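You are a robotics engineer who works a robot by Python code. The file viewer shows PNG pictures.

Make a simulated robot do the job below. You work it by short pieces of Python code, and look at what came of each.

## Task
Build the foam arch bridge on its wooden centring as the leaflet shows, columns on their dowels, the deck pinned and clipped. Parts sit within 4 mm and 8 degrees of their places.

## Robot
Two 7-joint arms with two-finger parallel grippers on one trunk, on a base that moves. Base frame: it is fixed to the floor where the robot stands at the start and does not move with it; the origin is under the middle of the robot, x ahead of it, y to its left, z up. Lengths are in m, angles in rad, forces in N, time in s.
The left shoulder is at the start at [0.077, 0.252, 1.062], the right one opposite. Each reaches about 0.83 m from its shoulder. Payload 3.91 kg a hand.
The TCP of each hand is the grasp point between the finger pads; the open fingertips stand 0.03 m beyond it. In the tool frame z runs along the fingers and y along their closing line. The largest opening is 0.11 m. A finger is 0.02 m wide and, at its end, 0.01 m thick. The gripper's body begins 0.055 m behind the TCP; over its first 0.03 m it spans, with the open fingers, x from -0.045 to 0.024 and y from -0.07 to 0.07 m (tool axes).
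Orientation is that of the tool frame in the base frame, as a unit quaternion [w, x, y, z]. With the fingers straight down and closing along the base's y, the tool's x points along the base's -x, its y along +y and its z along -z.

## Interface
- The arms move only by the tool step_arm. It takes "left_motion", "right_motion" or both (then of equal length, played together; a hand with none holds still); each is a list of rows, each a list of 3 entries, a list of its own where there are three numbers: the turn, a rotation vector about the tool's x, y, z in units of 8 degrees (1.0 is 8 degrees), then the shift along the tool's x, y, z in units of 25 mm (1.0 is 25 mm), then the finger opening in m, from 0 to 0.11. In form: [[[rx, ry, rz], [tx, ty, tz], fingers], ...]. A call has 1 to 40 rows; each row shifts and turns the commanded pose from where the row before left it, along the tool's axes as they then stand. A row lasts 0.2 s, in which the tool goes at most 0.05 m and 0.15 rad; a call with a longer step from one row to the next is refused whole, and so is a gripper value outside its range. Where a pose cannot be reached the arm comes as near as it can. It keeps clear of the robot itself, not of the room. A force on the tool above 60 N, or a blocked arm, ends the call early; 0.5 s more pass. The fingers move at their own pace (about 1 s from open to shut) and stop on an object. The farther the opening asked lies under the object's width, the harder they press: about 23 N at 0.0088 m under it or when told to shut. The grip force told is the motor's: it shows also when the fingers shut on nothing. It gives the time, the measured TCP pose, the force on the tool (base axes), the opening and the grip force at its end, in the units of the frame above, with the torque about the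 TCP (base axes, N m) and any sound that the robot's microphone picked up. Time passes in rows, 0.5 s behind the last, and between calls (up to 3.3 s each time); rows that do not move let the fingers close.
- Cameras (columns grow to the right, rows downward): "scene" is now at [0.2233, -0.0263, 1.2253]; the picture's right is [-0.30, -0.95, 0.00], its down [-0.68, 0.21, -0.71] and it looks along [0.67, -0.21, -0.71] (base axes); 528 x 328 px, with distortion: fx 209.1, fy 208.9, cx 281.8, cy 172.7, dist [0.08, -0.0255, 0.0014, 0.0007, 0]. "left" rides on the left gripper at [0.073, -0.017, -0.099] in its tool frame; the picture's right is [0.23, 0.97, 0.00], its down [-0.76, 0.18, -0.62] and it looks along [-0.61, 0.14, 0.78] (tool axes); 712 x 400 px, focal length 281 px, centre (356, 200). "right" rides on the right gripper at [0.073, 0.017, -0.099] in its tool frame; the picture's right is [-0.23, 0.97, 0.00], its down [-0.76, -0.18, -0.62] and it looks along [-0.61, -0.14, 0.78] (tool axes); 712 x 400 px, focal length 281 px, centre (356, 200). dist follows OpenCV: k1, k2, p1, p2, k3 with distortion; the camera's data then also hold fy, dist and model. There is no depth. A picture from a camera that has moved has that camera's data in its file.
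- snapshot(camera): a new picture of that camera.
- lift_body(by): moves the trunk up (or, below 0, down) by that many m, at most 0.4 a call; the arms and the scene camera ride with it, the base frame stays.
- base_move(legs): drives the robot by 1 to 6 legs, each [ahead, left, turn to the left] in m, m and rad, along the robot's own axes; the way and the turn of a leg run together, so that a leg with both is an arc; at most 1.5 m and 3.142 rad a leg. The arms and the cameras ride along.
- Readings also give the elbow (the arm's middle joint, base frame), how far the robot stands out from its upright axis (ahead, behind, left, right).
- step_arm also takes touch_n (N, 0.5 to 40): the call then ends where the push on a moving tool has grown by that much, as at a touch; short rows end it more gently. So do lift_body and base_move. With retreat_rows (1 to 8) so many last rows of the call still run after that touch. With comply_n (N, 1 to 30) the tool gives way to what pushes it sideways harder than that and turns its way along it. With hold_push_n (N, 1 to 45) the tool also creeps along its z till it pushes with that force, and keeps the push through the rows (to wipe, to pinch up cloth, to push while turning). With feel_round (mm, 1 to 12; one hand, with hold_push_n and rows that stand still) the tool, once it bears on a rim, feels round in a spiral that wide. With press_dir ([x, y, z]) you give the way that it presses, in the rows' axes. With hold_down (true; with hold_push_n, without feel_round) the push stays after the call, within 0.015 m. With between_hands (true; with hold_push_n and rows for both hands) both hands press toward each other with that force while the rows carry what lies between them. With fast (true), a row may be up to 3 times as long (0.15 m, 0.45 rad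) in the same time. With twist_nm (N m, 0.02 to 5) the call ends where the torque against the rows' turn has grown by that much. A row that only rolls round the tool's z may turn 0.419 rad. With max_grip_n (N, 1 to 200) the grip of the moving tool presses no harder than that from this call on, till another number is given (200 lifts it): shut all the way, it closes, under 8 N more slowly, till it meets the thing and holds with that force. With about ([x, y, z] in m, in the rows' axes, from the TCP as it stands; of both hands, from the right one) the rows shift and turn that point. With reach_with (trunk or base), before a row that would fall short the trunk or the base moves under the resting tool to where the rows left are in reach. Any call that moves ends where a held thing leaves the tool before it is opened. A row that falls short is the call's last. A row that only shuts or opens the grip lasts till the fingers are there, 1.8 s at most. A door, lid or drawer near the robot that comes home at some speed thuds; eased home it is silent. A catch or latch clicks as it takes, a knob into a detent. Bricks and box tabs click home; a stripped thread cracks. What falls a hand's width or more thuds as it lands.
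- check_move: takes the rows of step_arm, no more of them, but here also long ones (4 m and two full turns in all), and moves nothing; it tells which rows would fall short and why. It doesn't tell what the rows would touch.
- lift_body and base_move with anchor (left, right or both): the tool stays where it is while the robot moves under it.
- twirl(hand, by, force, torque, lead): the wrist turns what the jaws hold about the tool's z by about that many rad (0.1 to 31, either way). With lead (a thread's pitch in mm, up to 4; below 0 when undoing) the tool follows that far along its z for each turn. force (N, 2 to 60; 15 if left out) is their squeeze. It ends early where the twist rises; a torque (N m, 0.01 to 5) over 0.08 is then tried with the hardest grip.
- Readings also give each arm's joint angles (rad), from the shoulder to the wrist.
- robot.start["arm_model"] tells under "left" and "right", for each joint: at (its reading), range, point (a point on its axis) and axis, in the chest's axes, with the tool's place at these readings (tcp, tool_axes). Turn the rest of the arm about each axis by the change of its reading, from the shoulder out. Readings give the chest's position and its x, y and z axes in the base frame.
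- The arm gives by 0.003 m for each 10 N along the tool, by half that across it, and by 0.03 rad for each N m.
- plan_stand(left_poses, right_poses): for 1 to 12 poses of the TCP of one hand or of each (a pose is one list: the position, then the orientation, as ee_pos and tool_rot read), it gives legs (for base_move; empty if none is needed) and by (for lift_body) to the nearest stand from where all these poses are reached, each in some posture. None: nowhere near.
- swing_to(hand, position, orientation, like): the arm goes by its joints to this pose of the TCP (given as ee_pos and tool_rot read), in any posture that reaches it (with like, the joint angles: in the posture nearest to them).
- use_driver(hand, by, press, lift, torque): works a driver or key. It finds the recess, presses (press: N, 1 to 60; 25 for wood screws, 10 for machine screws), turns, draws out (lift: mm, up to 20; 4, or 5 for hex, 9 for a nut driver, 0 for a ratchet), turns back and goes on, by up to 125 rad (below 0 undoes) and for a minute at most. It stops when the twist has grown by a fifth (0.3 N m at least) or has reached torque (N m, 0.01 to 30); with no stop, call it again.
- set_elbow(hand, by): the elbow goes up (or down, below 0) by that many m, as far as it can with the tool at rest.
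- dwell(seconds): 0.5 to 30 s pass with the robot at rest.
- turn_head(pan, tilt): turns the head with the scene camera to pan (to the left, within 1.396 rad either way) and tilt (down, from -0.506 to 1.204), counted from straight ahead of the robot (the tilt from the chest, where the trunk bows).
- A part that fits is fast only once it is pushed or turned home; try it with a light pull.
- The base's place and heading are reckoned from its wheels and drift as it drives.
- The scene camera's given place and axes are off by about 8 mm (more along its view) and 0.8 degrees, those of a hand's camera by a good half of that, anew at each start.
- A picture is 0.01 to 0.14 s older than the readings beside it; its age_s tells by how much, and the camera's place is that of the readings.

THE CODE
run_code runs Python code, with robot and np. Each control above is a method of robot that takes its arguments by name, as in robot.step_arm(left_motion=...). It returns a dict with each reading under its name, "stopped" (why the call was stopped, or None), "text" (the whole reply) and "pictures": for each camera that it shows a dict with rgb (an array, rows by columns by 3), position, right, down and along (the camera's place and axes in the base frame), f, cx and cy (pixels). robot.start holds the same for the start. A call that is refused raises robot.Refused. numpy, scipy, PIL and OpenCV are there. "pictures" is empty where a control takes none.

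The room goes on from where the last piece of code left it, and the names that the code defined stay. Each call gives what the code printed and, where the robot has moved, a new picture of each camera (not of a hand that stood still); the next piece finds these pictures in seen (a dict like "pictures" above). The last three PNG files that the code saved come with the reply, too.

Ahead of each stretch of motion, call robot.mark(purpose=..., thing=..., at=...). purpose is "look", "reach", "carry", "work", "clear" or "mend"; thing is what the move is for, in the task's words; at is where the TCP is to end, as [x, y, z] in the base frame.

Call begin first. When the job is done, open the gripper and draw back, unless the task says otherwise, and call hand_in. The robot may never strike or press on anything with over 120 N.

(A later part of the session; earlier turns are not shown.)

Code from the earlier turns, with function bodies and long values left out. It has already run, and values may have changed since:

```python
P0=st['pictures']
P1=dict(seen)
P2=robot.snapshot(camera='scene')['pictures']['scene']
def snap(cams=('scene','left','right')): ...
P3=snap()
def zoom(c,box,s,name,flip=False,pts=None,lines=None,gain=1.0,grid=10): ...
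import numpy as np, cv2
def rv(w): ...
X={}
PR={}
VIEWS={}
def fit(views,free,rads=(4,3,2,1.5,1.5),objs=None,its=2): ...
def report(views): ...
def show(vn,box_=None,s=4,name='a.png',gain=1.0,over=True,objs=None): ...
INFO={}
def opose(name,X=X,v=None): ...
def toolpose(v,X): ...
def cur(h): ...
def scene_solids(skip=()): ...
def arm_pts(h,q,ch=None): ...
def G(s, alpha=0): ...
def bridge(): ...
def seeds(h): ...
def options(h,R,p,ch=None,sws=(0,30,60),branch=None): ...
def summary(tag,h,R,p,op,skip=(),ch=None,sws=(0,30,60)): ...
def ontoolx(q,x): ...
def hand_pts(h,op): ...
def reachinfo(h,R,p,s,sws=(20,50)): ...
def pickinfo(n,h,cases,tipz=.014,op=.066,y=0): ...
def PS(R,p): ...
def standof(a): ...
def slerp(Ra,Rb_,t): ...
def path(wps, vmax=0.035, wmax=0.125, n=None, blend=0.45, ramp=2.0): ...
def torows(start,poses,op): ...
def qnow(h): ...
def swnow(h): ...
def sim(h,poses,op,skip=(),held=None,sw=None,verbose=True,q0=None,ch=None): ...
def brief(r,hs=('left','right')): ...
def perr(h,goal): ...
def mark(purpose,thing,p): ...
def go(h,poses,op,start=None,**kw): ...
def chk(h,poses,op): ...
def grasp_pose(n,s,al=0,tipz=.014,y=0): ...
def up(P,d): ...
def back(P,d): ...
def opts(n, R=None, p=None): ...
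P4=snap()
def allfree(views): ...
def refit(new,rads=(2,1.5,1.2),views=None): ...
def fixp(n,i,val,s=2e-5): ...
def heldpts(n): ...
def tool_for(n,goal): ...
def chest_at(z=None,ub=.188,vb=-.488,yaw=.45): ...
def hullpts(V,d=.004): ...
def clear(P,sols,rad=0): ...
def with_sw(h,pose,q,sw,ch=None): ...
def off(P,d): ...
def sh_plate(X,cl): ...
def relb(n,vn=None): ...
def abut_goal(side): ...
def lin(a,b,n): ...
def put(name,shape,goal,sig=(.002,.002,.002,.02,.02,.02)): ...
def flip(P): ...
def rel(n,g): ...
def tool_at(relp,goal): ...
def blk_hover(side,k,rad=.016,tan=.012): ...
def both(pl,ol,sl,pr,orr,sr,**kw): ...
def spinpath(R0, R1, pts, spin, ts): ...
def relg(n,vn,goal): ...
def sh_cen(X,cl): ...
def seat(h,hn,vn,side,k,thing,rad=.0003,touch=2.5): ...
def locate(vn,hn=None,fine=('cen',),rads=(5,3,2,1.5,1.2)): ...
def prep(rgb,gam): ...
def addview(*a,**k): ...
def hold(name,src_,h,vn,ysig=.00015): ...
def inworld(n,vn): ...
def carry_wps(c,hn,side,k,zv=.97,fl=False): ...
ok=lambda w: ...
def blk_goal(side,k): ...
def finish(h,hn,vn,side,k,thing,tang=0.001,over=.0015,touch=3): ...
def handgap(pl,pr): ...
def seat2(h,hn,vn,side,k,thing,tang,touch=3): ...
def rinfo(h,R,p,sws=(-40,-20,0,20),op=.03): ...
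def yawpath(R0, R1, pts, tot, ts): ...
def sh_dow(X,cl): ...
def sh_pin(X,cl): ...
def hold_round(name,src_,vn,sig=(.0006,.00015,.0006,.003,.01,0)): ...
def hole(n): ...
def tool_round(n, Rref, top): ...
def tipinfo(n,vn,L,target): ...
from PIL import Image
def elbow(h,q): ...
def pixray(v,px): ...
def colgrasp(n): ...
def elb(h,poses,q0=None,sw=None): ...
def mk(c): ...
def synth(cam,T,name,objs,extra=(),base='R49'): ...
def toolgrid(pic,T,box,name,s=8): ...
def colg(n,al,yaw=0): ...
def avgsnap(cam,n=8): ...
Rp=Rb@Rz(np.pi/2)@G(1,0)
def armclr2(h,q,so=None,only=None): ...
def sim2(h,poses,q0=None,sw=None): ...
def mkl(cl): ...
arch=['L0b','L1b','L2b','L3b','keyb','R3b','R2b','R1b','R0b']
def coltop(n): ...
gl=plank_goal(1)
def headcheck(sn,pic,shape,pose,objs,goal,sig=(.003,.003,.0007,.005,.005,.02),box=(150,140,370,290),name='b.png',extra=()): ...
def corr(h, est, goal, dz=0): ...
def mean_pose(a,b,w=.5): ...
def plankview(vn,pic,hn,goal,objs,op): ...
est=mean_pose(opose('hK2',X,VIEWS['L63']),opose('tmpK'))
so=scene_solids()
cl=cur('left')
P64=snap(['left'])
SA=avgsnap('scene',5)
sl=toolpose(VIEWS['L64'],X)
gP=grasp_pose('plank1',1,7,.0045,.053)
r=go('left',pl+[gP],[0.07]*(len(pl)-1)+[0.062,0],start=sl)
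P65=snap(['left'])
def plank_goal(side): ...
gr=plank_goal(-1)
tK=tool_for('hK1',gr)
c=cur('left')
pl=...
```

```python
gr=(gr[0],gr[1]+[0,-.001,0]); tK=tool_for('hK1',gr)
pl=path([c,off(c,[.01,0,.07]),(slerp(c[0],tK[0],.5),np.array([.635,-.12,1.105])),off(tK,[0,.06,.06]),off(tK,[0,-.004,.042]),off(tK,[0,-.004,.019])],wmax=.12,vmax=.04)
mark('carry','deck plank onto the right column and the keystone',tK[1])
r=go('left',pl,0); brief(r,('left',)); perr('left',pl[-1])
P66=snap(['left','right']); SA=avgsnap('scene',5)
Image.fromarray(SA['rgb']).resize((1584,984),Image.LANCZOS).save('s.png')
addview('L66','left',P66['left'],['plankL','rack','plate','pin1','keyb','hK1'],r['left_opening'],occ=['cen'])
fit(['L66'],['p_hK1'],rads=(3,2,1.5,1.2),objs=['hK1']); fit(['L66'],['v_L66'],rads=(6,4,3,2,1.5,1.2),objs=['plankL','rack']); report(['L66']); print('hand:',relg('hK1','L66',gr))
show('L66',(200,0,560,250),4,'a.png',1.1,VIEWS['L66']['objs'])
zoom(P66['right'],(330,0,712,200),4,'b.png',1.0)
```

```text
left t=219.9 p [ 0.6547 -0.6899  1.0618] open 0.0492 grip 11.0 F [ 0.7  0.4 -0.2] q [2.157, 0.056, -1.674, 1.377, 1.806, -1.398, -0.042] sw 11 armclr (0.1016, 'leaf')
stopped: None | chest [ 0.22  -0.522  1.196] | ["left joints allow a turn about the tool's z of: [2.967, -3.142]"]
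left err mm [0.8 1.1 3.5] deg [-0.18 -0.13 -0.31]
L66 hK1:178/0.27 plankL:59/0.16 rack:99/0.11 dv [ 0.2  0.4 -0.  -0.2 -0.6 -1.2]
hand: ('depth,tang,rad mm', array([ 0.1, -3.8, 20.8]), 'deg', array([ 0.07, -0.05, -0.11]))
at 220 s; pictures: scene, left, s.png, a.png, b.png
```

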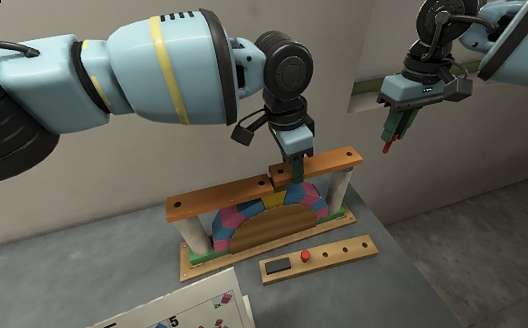

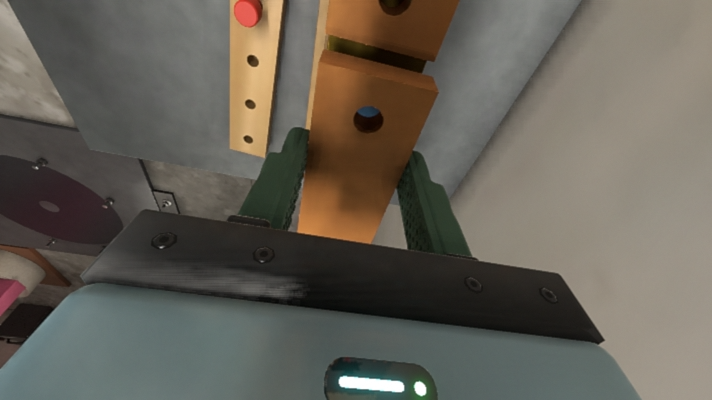

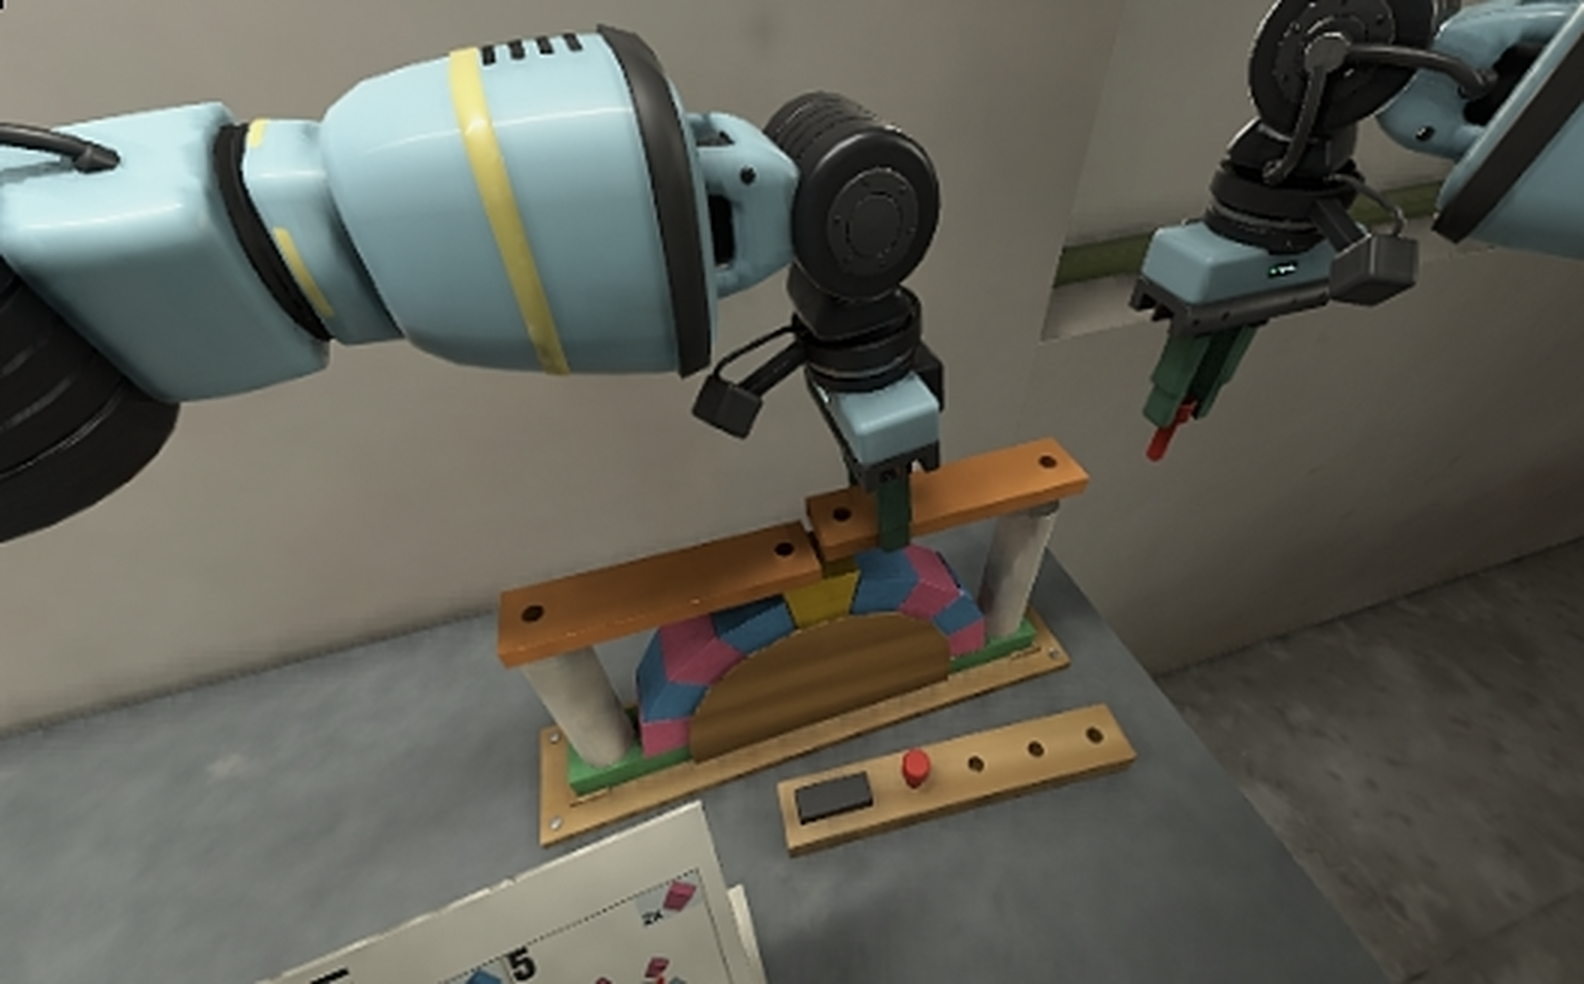

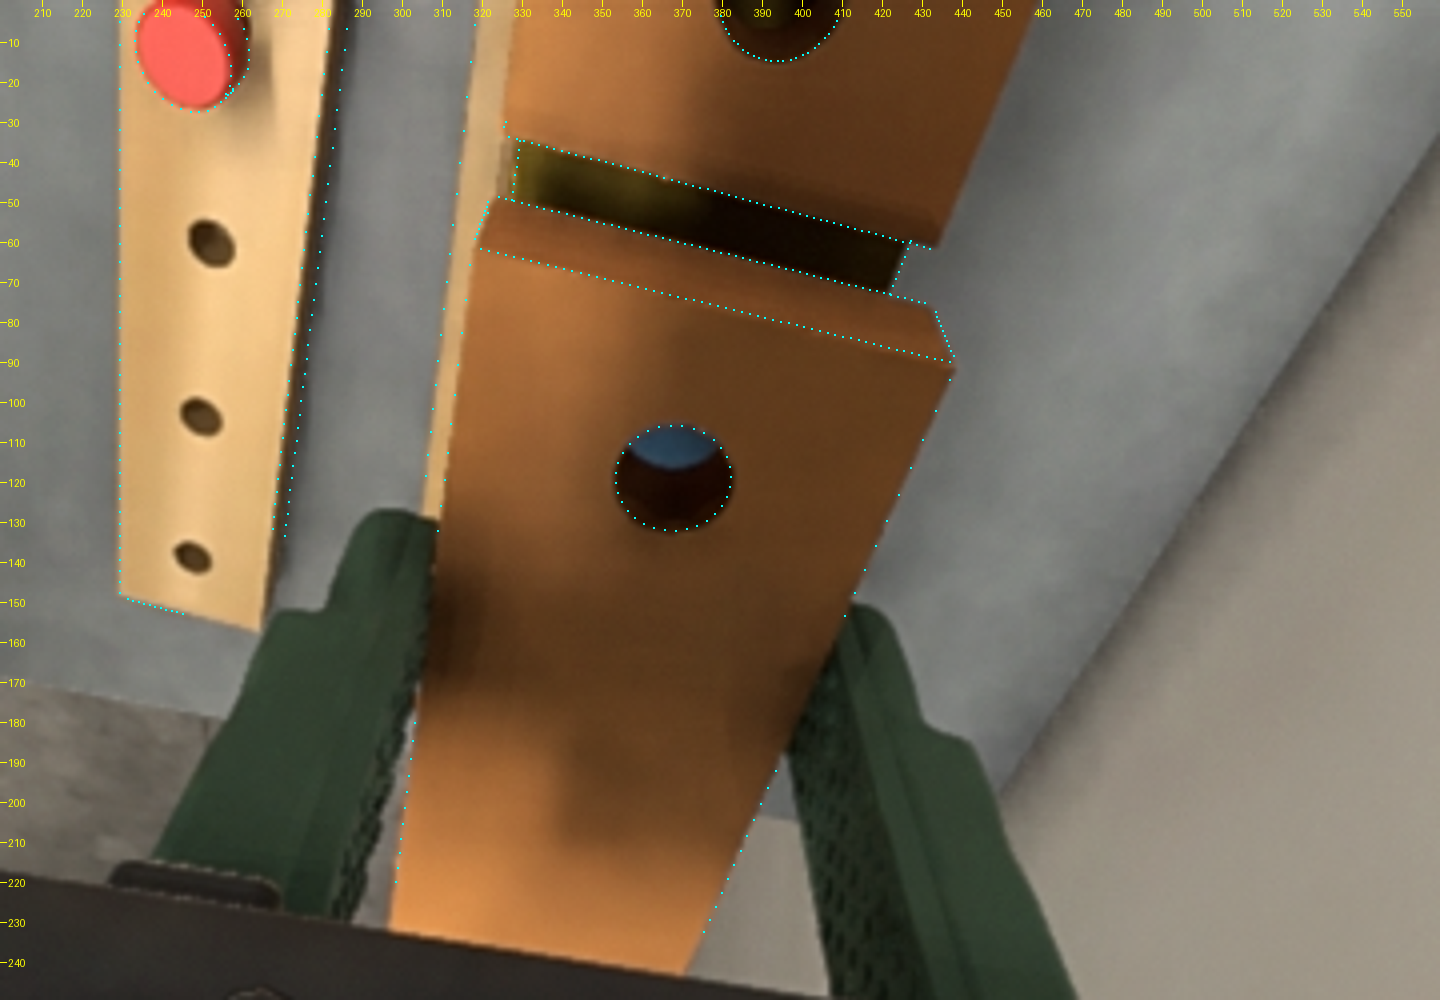

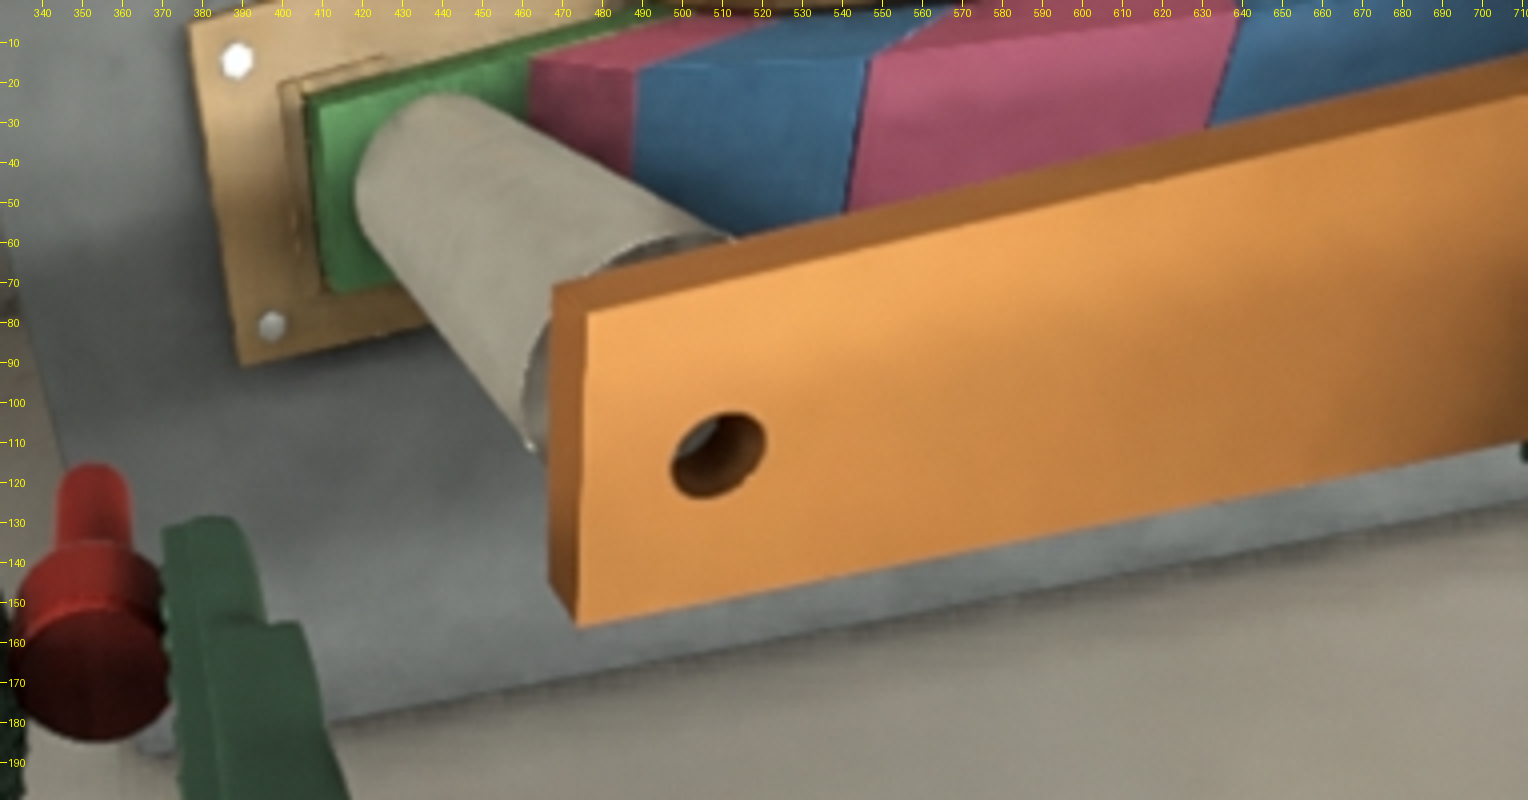

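```python
def triview(i,P,SA,init,op,goal,shw=True):
    put('tmpK','plank',init,sig=(.002,.002,.002,.01,.01,.01)); INFO['tmpK']['gone']=False
    L,R_,S='L%dw'%i,'R%d'%i,'S%d'%i
    oL=['plankL','rack','pin1','plate']; oR=['plate','abR','colR','R2b']; oS=['plate','rack','abL','abR','R2b','keyb','colR','colL','plankL']
    addview(L,'left',P['left'],oL+['tmpK'],op,occ=['cen','keyb']); addview(R_,'right',P['right'],oR+['tmpK'],.0207,occ=['R0b','R1b','R3b','cen']); addview(S,'scene',SA,oS+['tmpK'],None,occ=['cen']+[a for a in arch if a not in oS])
    X['v_'+S][:]=X['v_S59']
    fit([L],['v_'+L],rads=(4,3,2,1.5),objs=oL[:3]); fit([R_],['v_'+R_],rads=(4,3,2,1.5),objs=oR); fit([S],['v_'+S],rads=(3,2,1.5),objs=oS)
    fit([L,R_,S],['v_'+L,'v_'+R_,'v_'+S,'p_tmpK'],rads=(3,2,1.5,1.2)); report([L,R_,S]); print(relg('tmpK',None,goal))
    Rk,pk=opose('tmpK'); Rl_,pl_=opose('plankL')
    print('outer hole - column hole mm',np.round(1000*(pk+Rk@[0,-.0825,0]-coltop('colR')),1),'inner holes apart',np.round(1000*(pl_+Rl_@[0,-.0825,0]-pk-Rk@[0,.0825,0]),1))
    if shw: show(L,(260,0,500,200),5,'a.png',1.3,VIEWS[L]['objs']); show(R_,(360,0,600,180),5,'b.png',1.0,VIEWS[R_]['objs'])
    INFO['tmpK']['gone']=True
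triview(66,P66,SA,opose('hK1',X,VIEWS['L66']),.0492,gr)
```

```text
L66w plankL:59/0.17 rack:100/0.15 pin1:36/0.21 plate:17/0.40 tmpK:178/0.27 dv [ 0.1  0.6  0.3 -0.4 -1.8 -1.5]
R66 plate:80/0.21 abR:105/0.22 colR:101/0.19 R2b:58/0.25 tmpK:204/0.12 dv [-0.5 -1.8 -0.   0.8  0.2  1.5]
S66 plate:149/0.18 rack:166/0.10 abL:44/0.14 abR:29/0.28 R2b:26/0.18 keyb:31/0.22 colR:51/0.20 colL:45/0.17 plankL:166/0.12 tmpK:142/0.10 dv [ 0.2 -0.1  0.1  0.1 -0.3 -2.5]
('depth,tang,rad mm', array([-0.3, -3.6, 21.6]), 'deg', array([-0.09,  0.06, -0.33]))
outer hole - column hole mm [-0.7 -4.5 21.7] inner holes apart [ -0.1  43.  -21.6]
at 220 s; pictures: a.png, b.png
```

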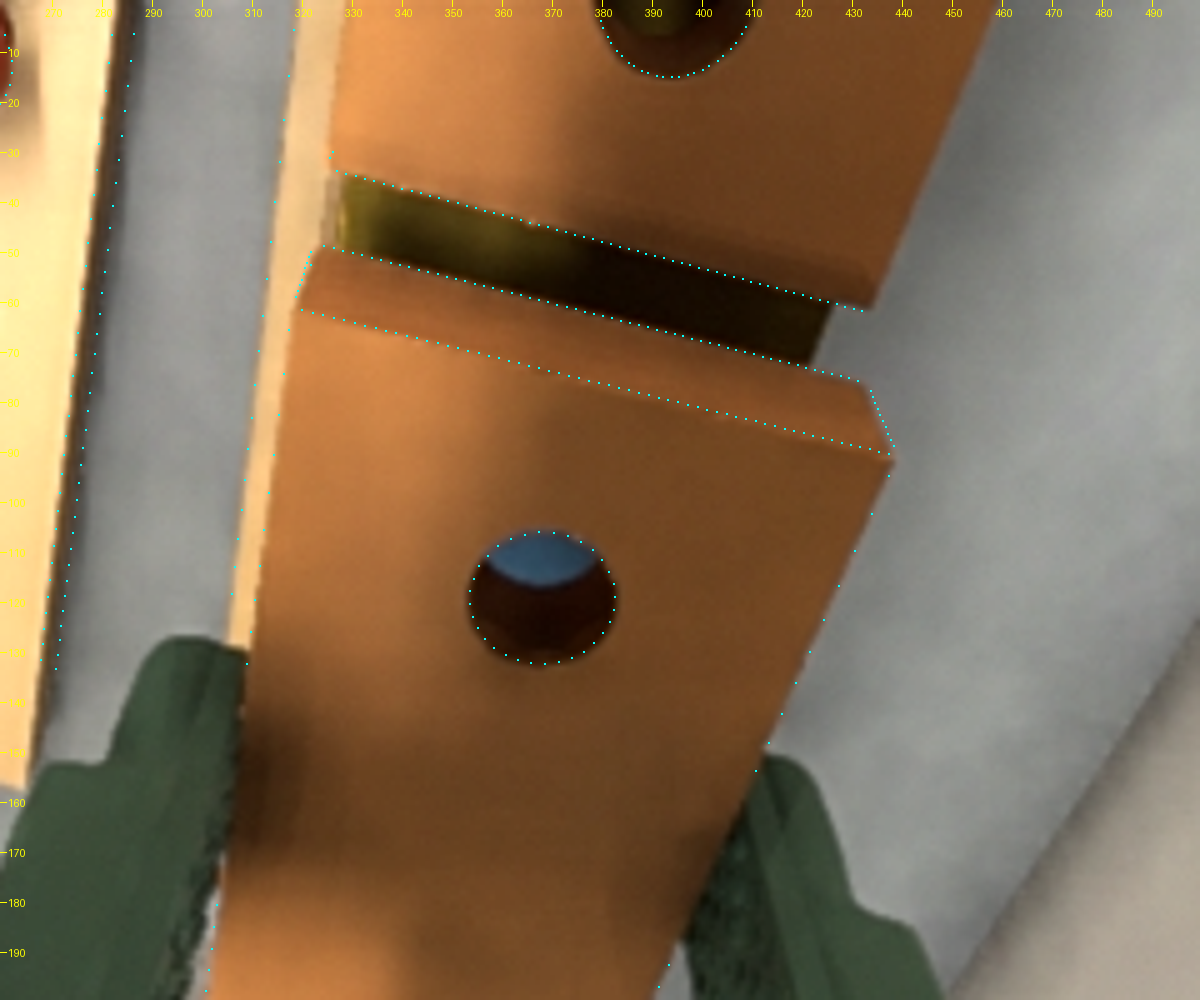

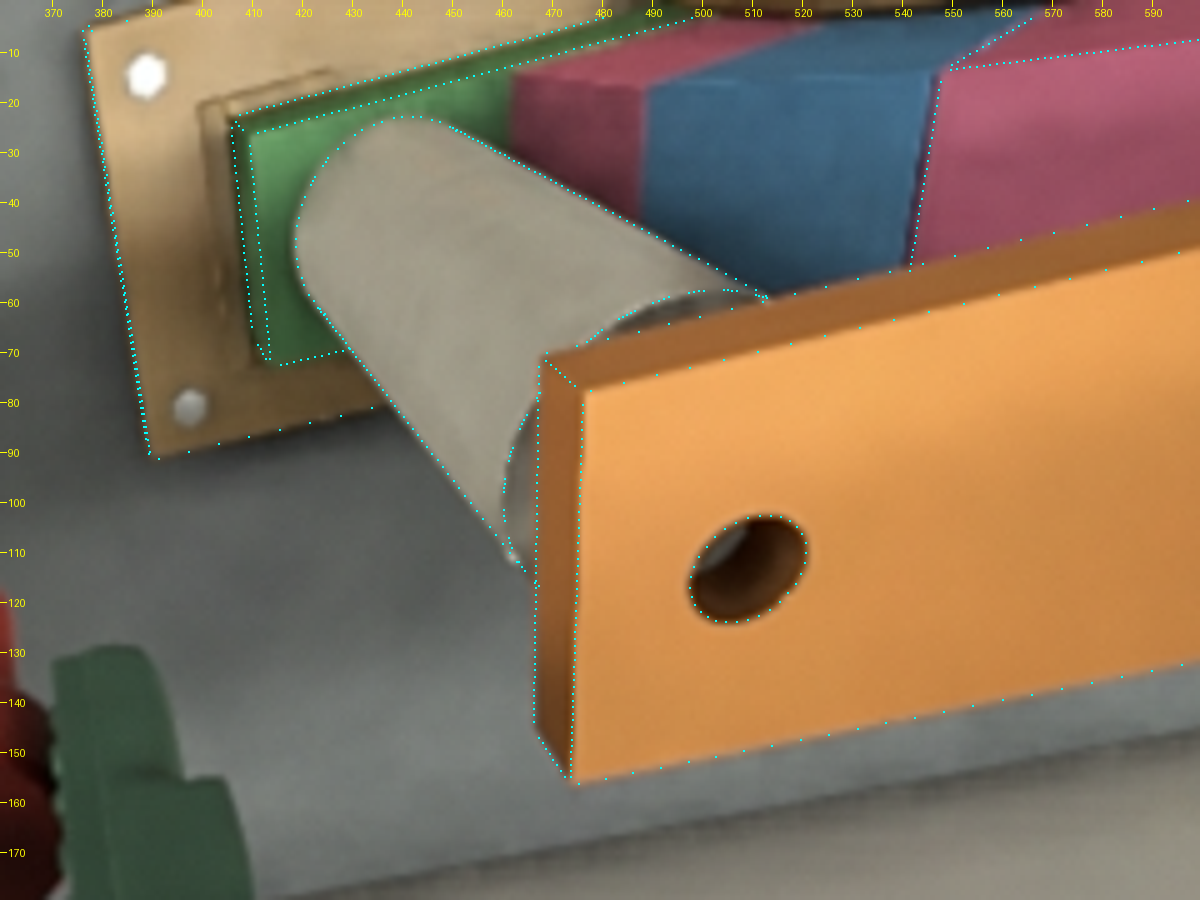

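```python
est=opose('tmpK'); c,t=corr('left',est,gr,.0025)
mark('carry','deck plank onto the right column and the keystone',up(t,-.0025)[1])
r=go('left',path([c,off(t,[0,-.003,.006]),off(t,[0,-.0008,0])],vmax=.008,n=5),0); brief(r,('left',)); perr('left',t)
P67=snap(['left','right']); SA=avgsnap('scene',5)
triview(67,P67,SA,up(gr,.0025),.0492,gr)
```

```text
left t=221.1 p [ 0.6557 -0.6886  1.0422] open 0.0492 grip 10.6 F [ 0.1  0.3 -0.6] q [2.126, 0.065, -1.691, 1.395, 1.775, -1.372, -0.024] sw 11 armclr (0.097, 'leaf')
stopped: None | chest [ 0.22  -0.522  1.196] | ["left joints allow a turn about the tool's z of: [2.967, -3.142]"]
left err mm [ 1.1 -2.  -0.6] deg [-0.01  0.01  0.32]
L67w plankL:71/0.18 rack:96/0.16 pin1:48/0.41 plate:16/0.42 tmpK:130/0.27 dv [ 1.3 -0.4  1.2 -1.2 -3.1 -2.3]
R67 plate:80/0.24 abR:105/0.19 colR:78/0.18 R2b:55/0.21 tmpK:214/0.15 dv [-0.2 -1.9  0.7  0.8 -0.4  0.8]
S67 plate:148/0.18 rack:166/0.09 abL:44/0.13 abR:28/0.29 R2b:23/0.17 keyb:28/0.22 colR:40/0.16 colL:45/0.12 plankL:165/0.12 tmpK:132/0.12 dv [ 0.2 -0.1  0.2  0.1 -0.1 -2.4]
('depth,tang,rad mm', array([ 0.9, -1.5,  2.6]), 'deg', array([-0.12,  0.08,  0.26]))
outer hole - column hole mm [ 1.3 -2.5  2.8] inner holes apart [-0.4 41.  -2.6]
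at 221 s; pictures: scene, left, a.png, b.png
```

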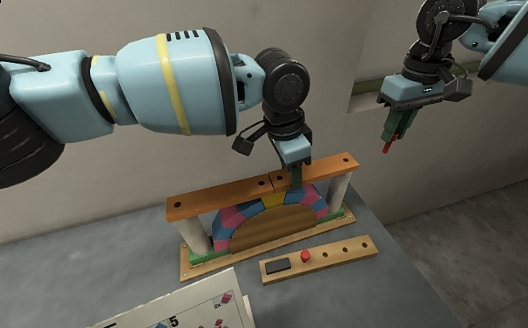

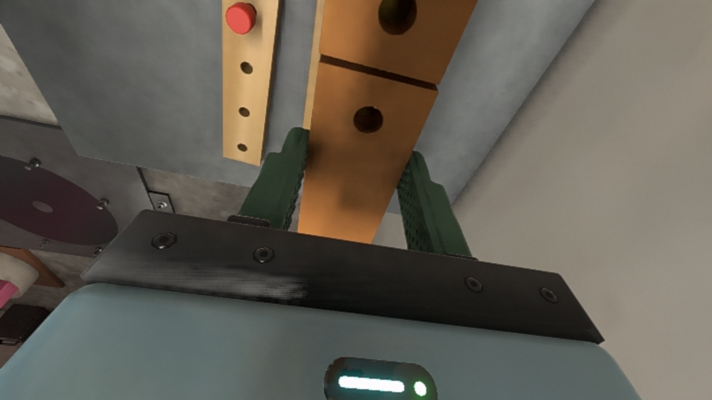

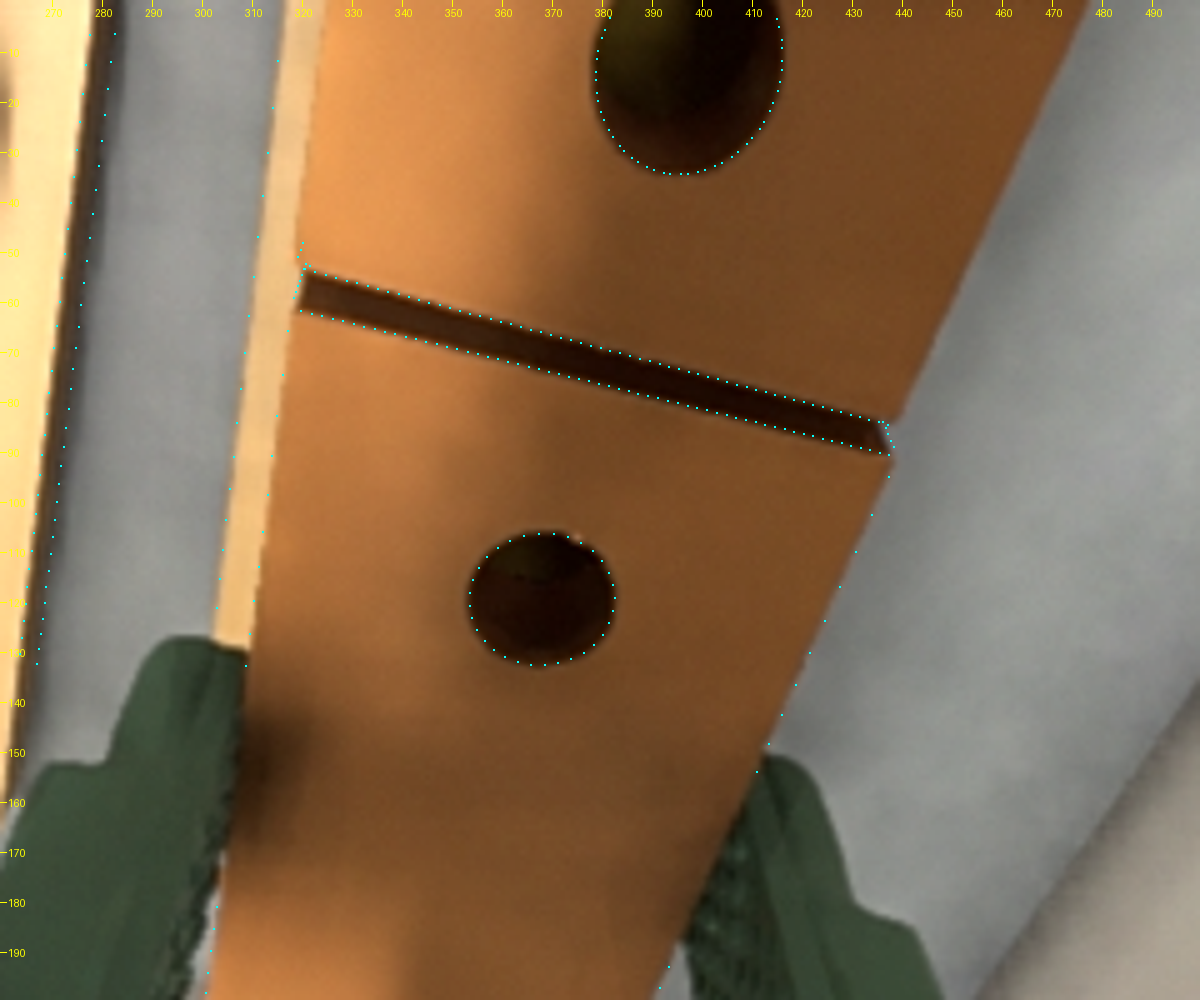

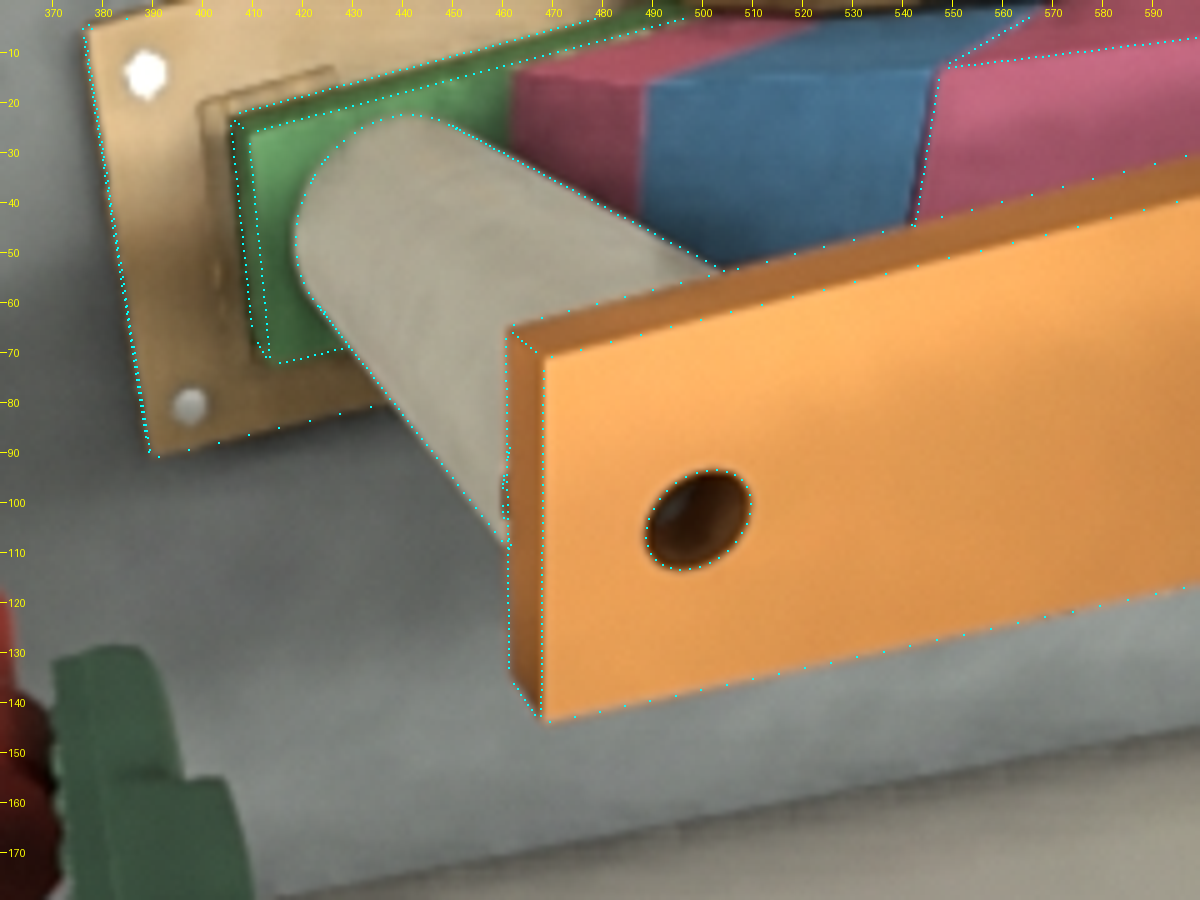

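```python
est=opose('tmpK'); g_=(slerp(est[0],gr[0],.75),gr[1]+[0,.0003,0]); c,t=corr('left',est,g_,0)
mark('carry','deck plank onto the right column and the keystone',t[1])
r=go('left',[up(t,.0018),up(t,.001),t,up(t,-.0015)],0,touch_n=2); brief(r,('left',)); perr('left',t)
P68=snap(['left','right']); SA=avgsnap('scene',5)
triview(68,P68,SA,gr,.0492,gr)
```

```text
left t=222.6 p [ 0.6542 -0.6872  1.0405] open 0.0492 grip 10.7 F [-0.4 -0.  -1. ] q [2.122, 0.07, -1.691, 1.405, 1.772, -1.37, -0.019] sw 11 armclr (0.0962, 'leaf')
stopped: stopped in row 4 (left hand): the force on the tool changed by as much as was asked; the commanded pose now lies on the row's line, as far along as the tool got | chest [ 0.22  -0.522  1.196] | ["left joints allow a turn about the tool's z of: [2.967, -3.316]", "stopped in row 4 (left hand): the force on the tool changed by as much as was asked; the commanded pose now lies on the row's line, as far along as the tool got"]
left err mm [-0.7 -0.4  0.8] deg [-0.    0.13  0.19]
L68w plankL:76/0.20 rack:96/0.17 pin1:53/0.30 plate:16/0.45 tmpK:126/0.31 dv [ 0.9 -0.1  0.2  1.8 -2.2 -3. ]
R68 plate:80/0.23 abR:104/0.20 colR:79/0.16 R2b:53/0.18 tmpK:213/0.10 dv [-0.4  0.4  0.1  2.9 -0.6 -1. ]
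S68 plate:147/0.17 rack:166/0.10 abL:44/0.16 abR:29/0.32 R2b:22/0.20 keyb:28/0.22 colR:35/0.13 colL:45/0.14 plankL:163/0.14 tmpK:128/0.13 dv [ 0.3 -0.2  0.   0.1 -0.3 -2.1]
('depth,tang,rad mm', array([-0.1,  0.4,  0.2]), 'deg', array([ 0.03, -0.16,  0.13]))
outer hole - column hole mm [ 0.1 -0.6  0.2] inner holes apart [ 0.5 39.2 -0.4]
at 223 s; pictures: scene, a.png, b.png
```

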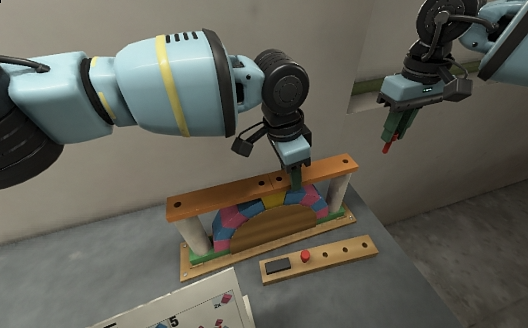

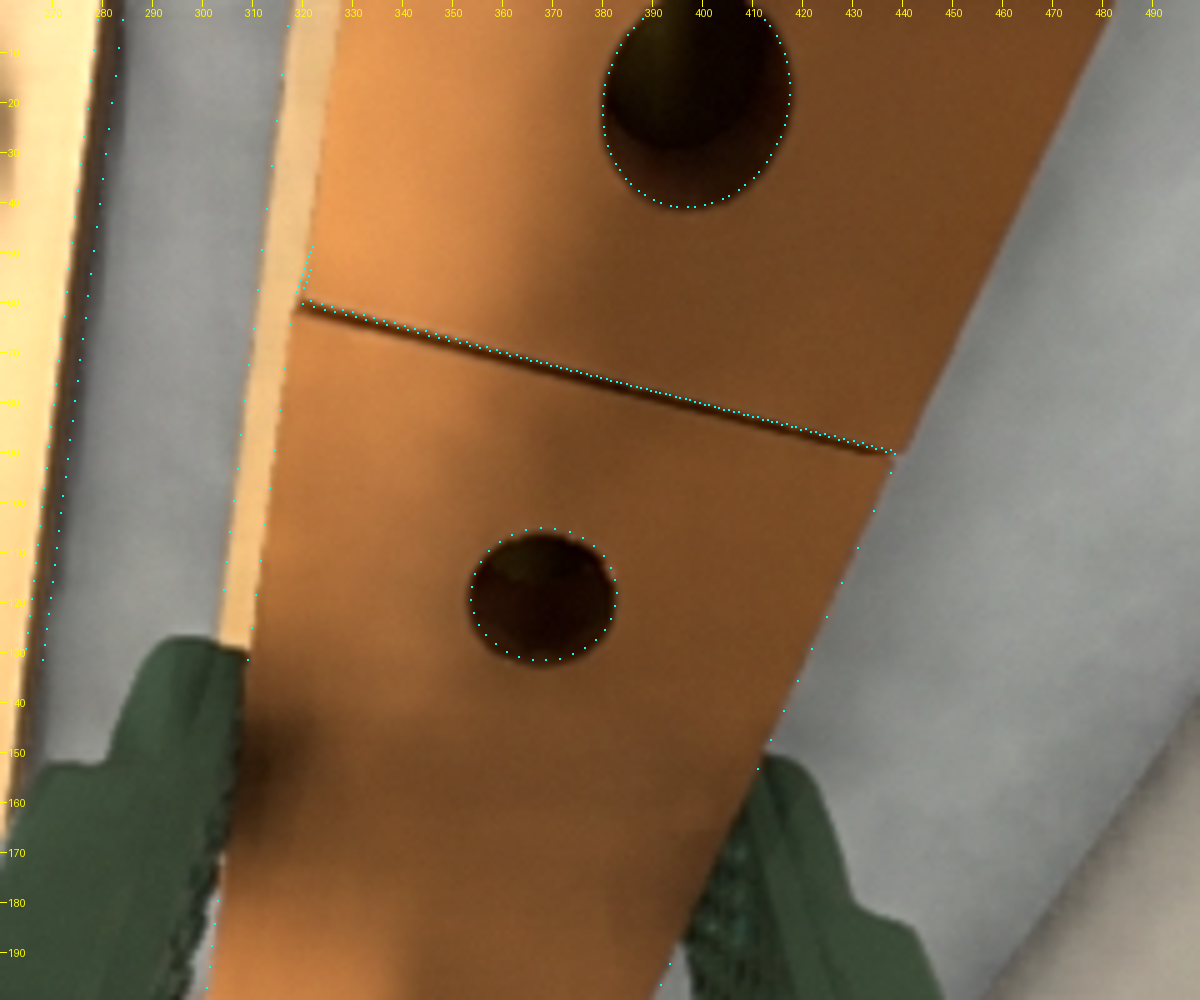

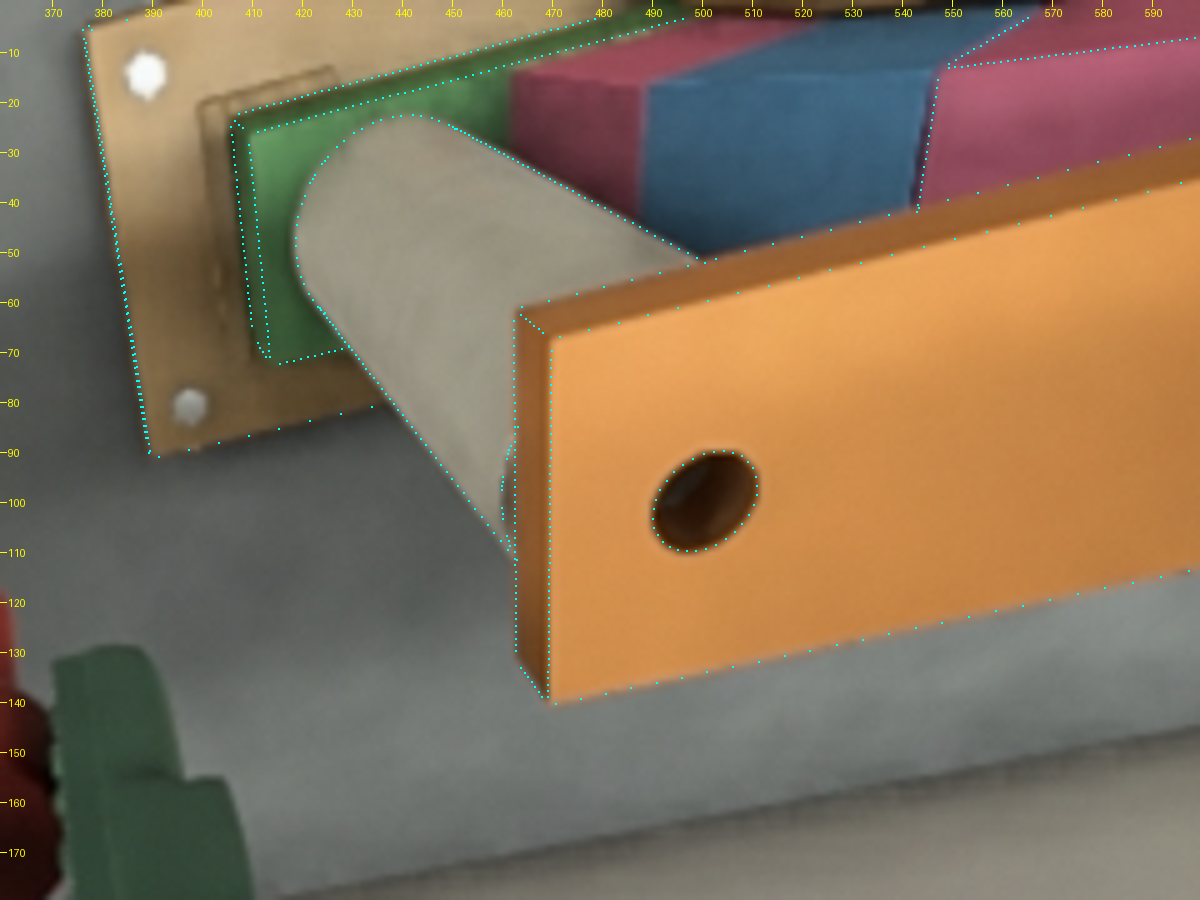

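```python
put('plankR','plank',opose('tmpK'),sig=(.001,.001,.001,.005,.005,.01))
def phole(n,s): R,p=opose(n); return p+R@[0,s*.0825,X['plank'][2]]
LP=0.0555
def plans():
    cl=cur('left'); c=cur('right')
    pl=path([cl,up(cl,.06),(cl[0],np.array([.665,-.55,1.125])),(cl[0],np.array([.68,-.22,1.125]))],vmax=.045)
    t=tool_round('hP2',Rp,phole('plankR',-1)+[0,0,LP]); n=len(pl)
    pr=[c]*4+path([c,up(t,.016),up(t,.010)],n=n-4)
    return cl,pl,c,pr,t
cl,pl,c,pr,t=plans(); sim('left',pl,.07); sim2('left',pl); sim('right',pr,.021,held=heldpts('hP2')); print(handgap(pl,pr),len(pl))
mark('clear','right deck plank',pl[-1][1])
r=go('left',[cur('left')],0.07)
cl,pl,c,pr,t=plans()
mark('carry','red pin to the right column',t[1])
r=both(pl,0.07,cl,pr,0,c); brief(r); perr('right',pr[-1])
P69=snap(['right']); SA=avgsnap('scene',5)
addview('R69','right',P69['right'],['plate','abR','colR','plankR','hP2'],.0207,occ=['R0b','R1b','R2b','R3b','cen'])
fit(['R69'],['p_hP2'],rads=(2,1.5,1.2),objs=['hP2']); print(X['p_hP2'])
fit(['R69'],['v_R69'],rads=(5,3,2,1.5,1.2),objs=['plate','abR','colR','plankR']); report(['R69'])
tipinfo('hP2','R69',LP,phole('plankR',-1))
show('R69',(250,0,490,200),5,'a.png',1.0,VIEWS['R69']['objs'])
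```

```text
left 14 rows sw None fing 9 plankR@0 body 81 plankR@0 cam 102 R3b@0 arm 98 leaf@0 | ikerr 0.0002 end q [ 2.3   1.33 -1.6   1.93  1.85 -1.74 -0.69] swivel -7 minmargin j6 0.27
   arm2 upper 90 leaf@0 elbow 119 leaf@11 fore 147 leaf@13 cuff 123 R3b@0 wrist 122 R2b@0 sw -7 margin 0.27 [ 2.3   1.33 -1.6   1.93  1.85 -1.74 -0.69] elbow [0.462 0.006 1.226]
right 14 rows sw None fing 49 plankR@5 body 133 plankR@0 cam 165 R1b@13 held 9 plankR@13 arm 154 wall@13 | ikerr 0.0002 end q [ 2.22  0.67 -1.66  1.62 -1.35  1.64 -2.41] swivel 5 minmargin j6 0.33
0.13865260270650384 14
left t=226.3 p [ 0.6806 -0.2202  1.1249] open 0.0705 grip 0.0 F [-0.2 -1.3  0. ] q [2.229, 1.323, -1.532, 1.93, 1.841, -1.749, -0.682] sw -8 armclr (0.1057, 'leaf')
right t=226.3 p [ 0.6524 -0.8257  1.1037] open 0.0207 grip 17.6 F [0.5 0.7 0.5] q [2.199, 0.668, -1.644, 1.62, -1.358, 1.653, -2.41] sw 4 armclr (0.1553, 'wall')
stopped: None | chest [ 0.219 -0.519  1.198] | ["left joints allow a turn about the tool's z of: [2.269, -3.665]", "right joints allow a turn about the tool's z of: [5.585, -0.524]"]
right err mm [-1.3  1.1 -0.2] deg [-0.11  0.24 -0.06]
[-0.0011 -0.0001  0.0161  0.0016 -0.0007  0.    ]
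R69 hP2:74/0.37 plate:43/0.11 abR:81/0.19 colR:37/0.17 plankR:268/0.17 dv [-0.3  0.4  0.7  0.4  0.3 -0.4]
tip-target mm [-0.   0.5  8.9] tilt deg [0.09 0.18]
at 226 s; pictures: scene, right, left, a.png
```

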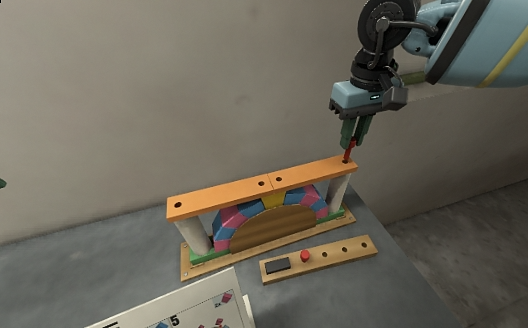

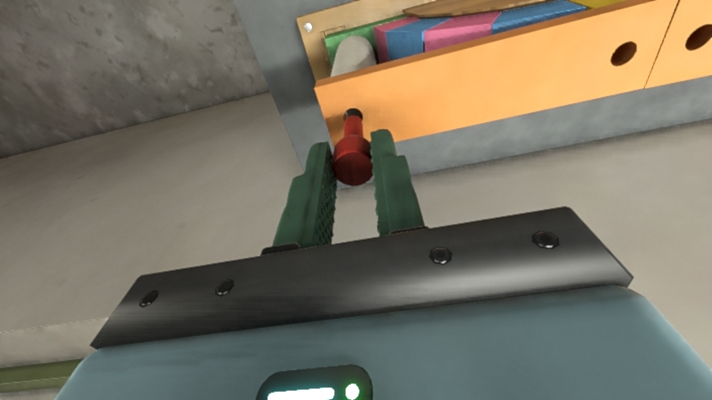

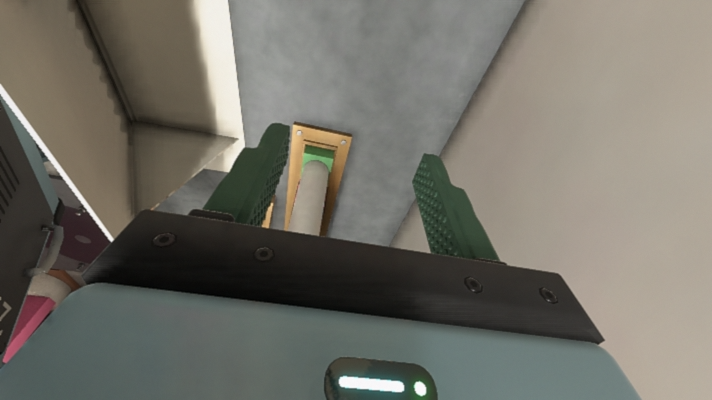

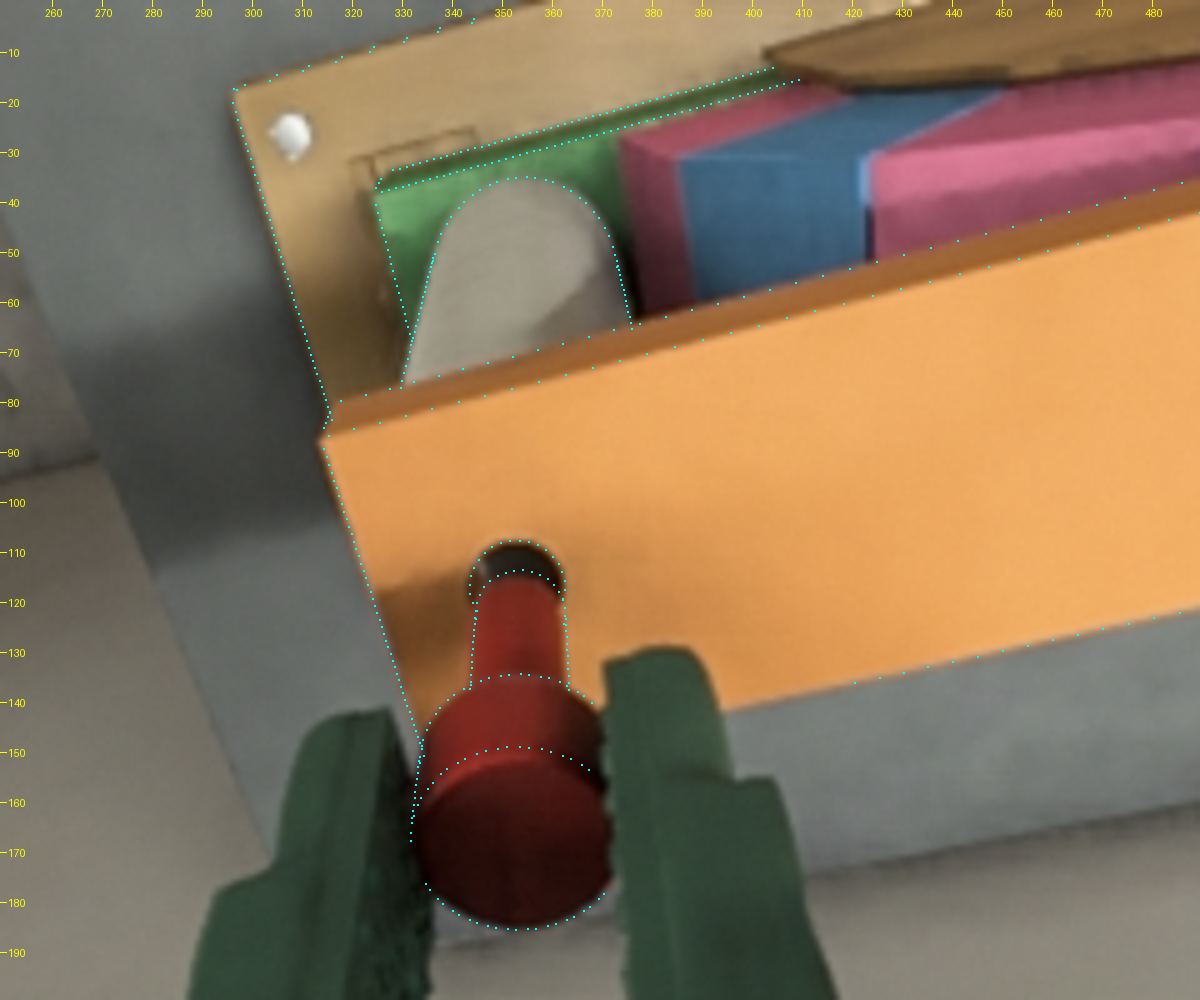

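```python
c=cur('right'); a=off(c,[0,-.0004,-.005]); e=off(c,[0,-.0002,-.0195])
mark('work','red pin into the right column',up(c,-.0489)[1])
r=go('right',[a]+lin(a,e,4),0,touch_n=3); brief(r,('right',)); print((cur('right')[1]-c[1])*1000)
def pinview(vn,hn,pk,col,ab,s,name='a.png'):
    P=snap(['right'])
    addview(vn,'right',P['right'],['plate',ab,col,pk,hn],.0207,occ=arch+['cen'])
    a0=X['p_'+pk].copy(); c0=X['p_'+col].copy()
    fit([vn],['v_'+vn],rads=(4,3,2,1.5),objs=['plate',ab,col,pk])
    for n,sg in ((pk,[.002,.002,.0003,.002,.002,.012]),(col,[.0004,.0004,.0003,.012,.012,0])):
        PR['p_'+n][0][:]=X['p_'+n]; PR['p_'+n][1][:]=sg
    fit([vn],['v_'+vn,'p_'+pk,'p_'+col],rads=(2,1.5,1.2),objs=['plate',ab,col,pk]); report([vn])
    print('plank moved',np.round(1000*(X['p_'+pk]-a0),1),'column',np.round(1000*(X['p_'+col]-c0),1))
    tipinfo(hn,vn,LP,phole(pk,s)); tipinfo(hn,vn,LP,coltop(col))
    show(vn,(250,0,490,200),5,name,1.0,VIEWS[vn]['objs'])
pinview('R70','hP2','plankR','colR','abR',-1)
```

```text
right t=227.7 p [ 0.6544 -0.8269  1.0827] open 0.0207 grip 18.0 F [ 0.5 -0.7  0.5] q [2.168, 0.675, -1.655, 1.634, -1.386, 1.623, -2.407] sw 4 armclr (0.1546, 'wall')
stopped: None | chest [ 0.219 -0.519  1.198] | ["right joints allow a turn about the tool's z of: [5.585, -0.524]"]
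[  2.0327  -1.161  -21.    ]
R70 plate:45/0.08 abR:87/0.20 colR:42/0.19 plankR:259/0.16 dv [ 0.1 -0.3 -0.9  0.8 -0.7 -0.1]
plank moved [-0.1  0.6  0.1  0.1  1.2  0.8] column [-0.1  0.2  0.  -1.9 -5.   0. ]
tip-target mm [  0.6  -0.2 -10.4] tilt deg [0.03 0.23]
tip-target mm [ 1.6 -0.6  5. ] tilt deg [0.03 0.23]
at 228 s; pictures: scene, right, a.png
```

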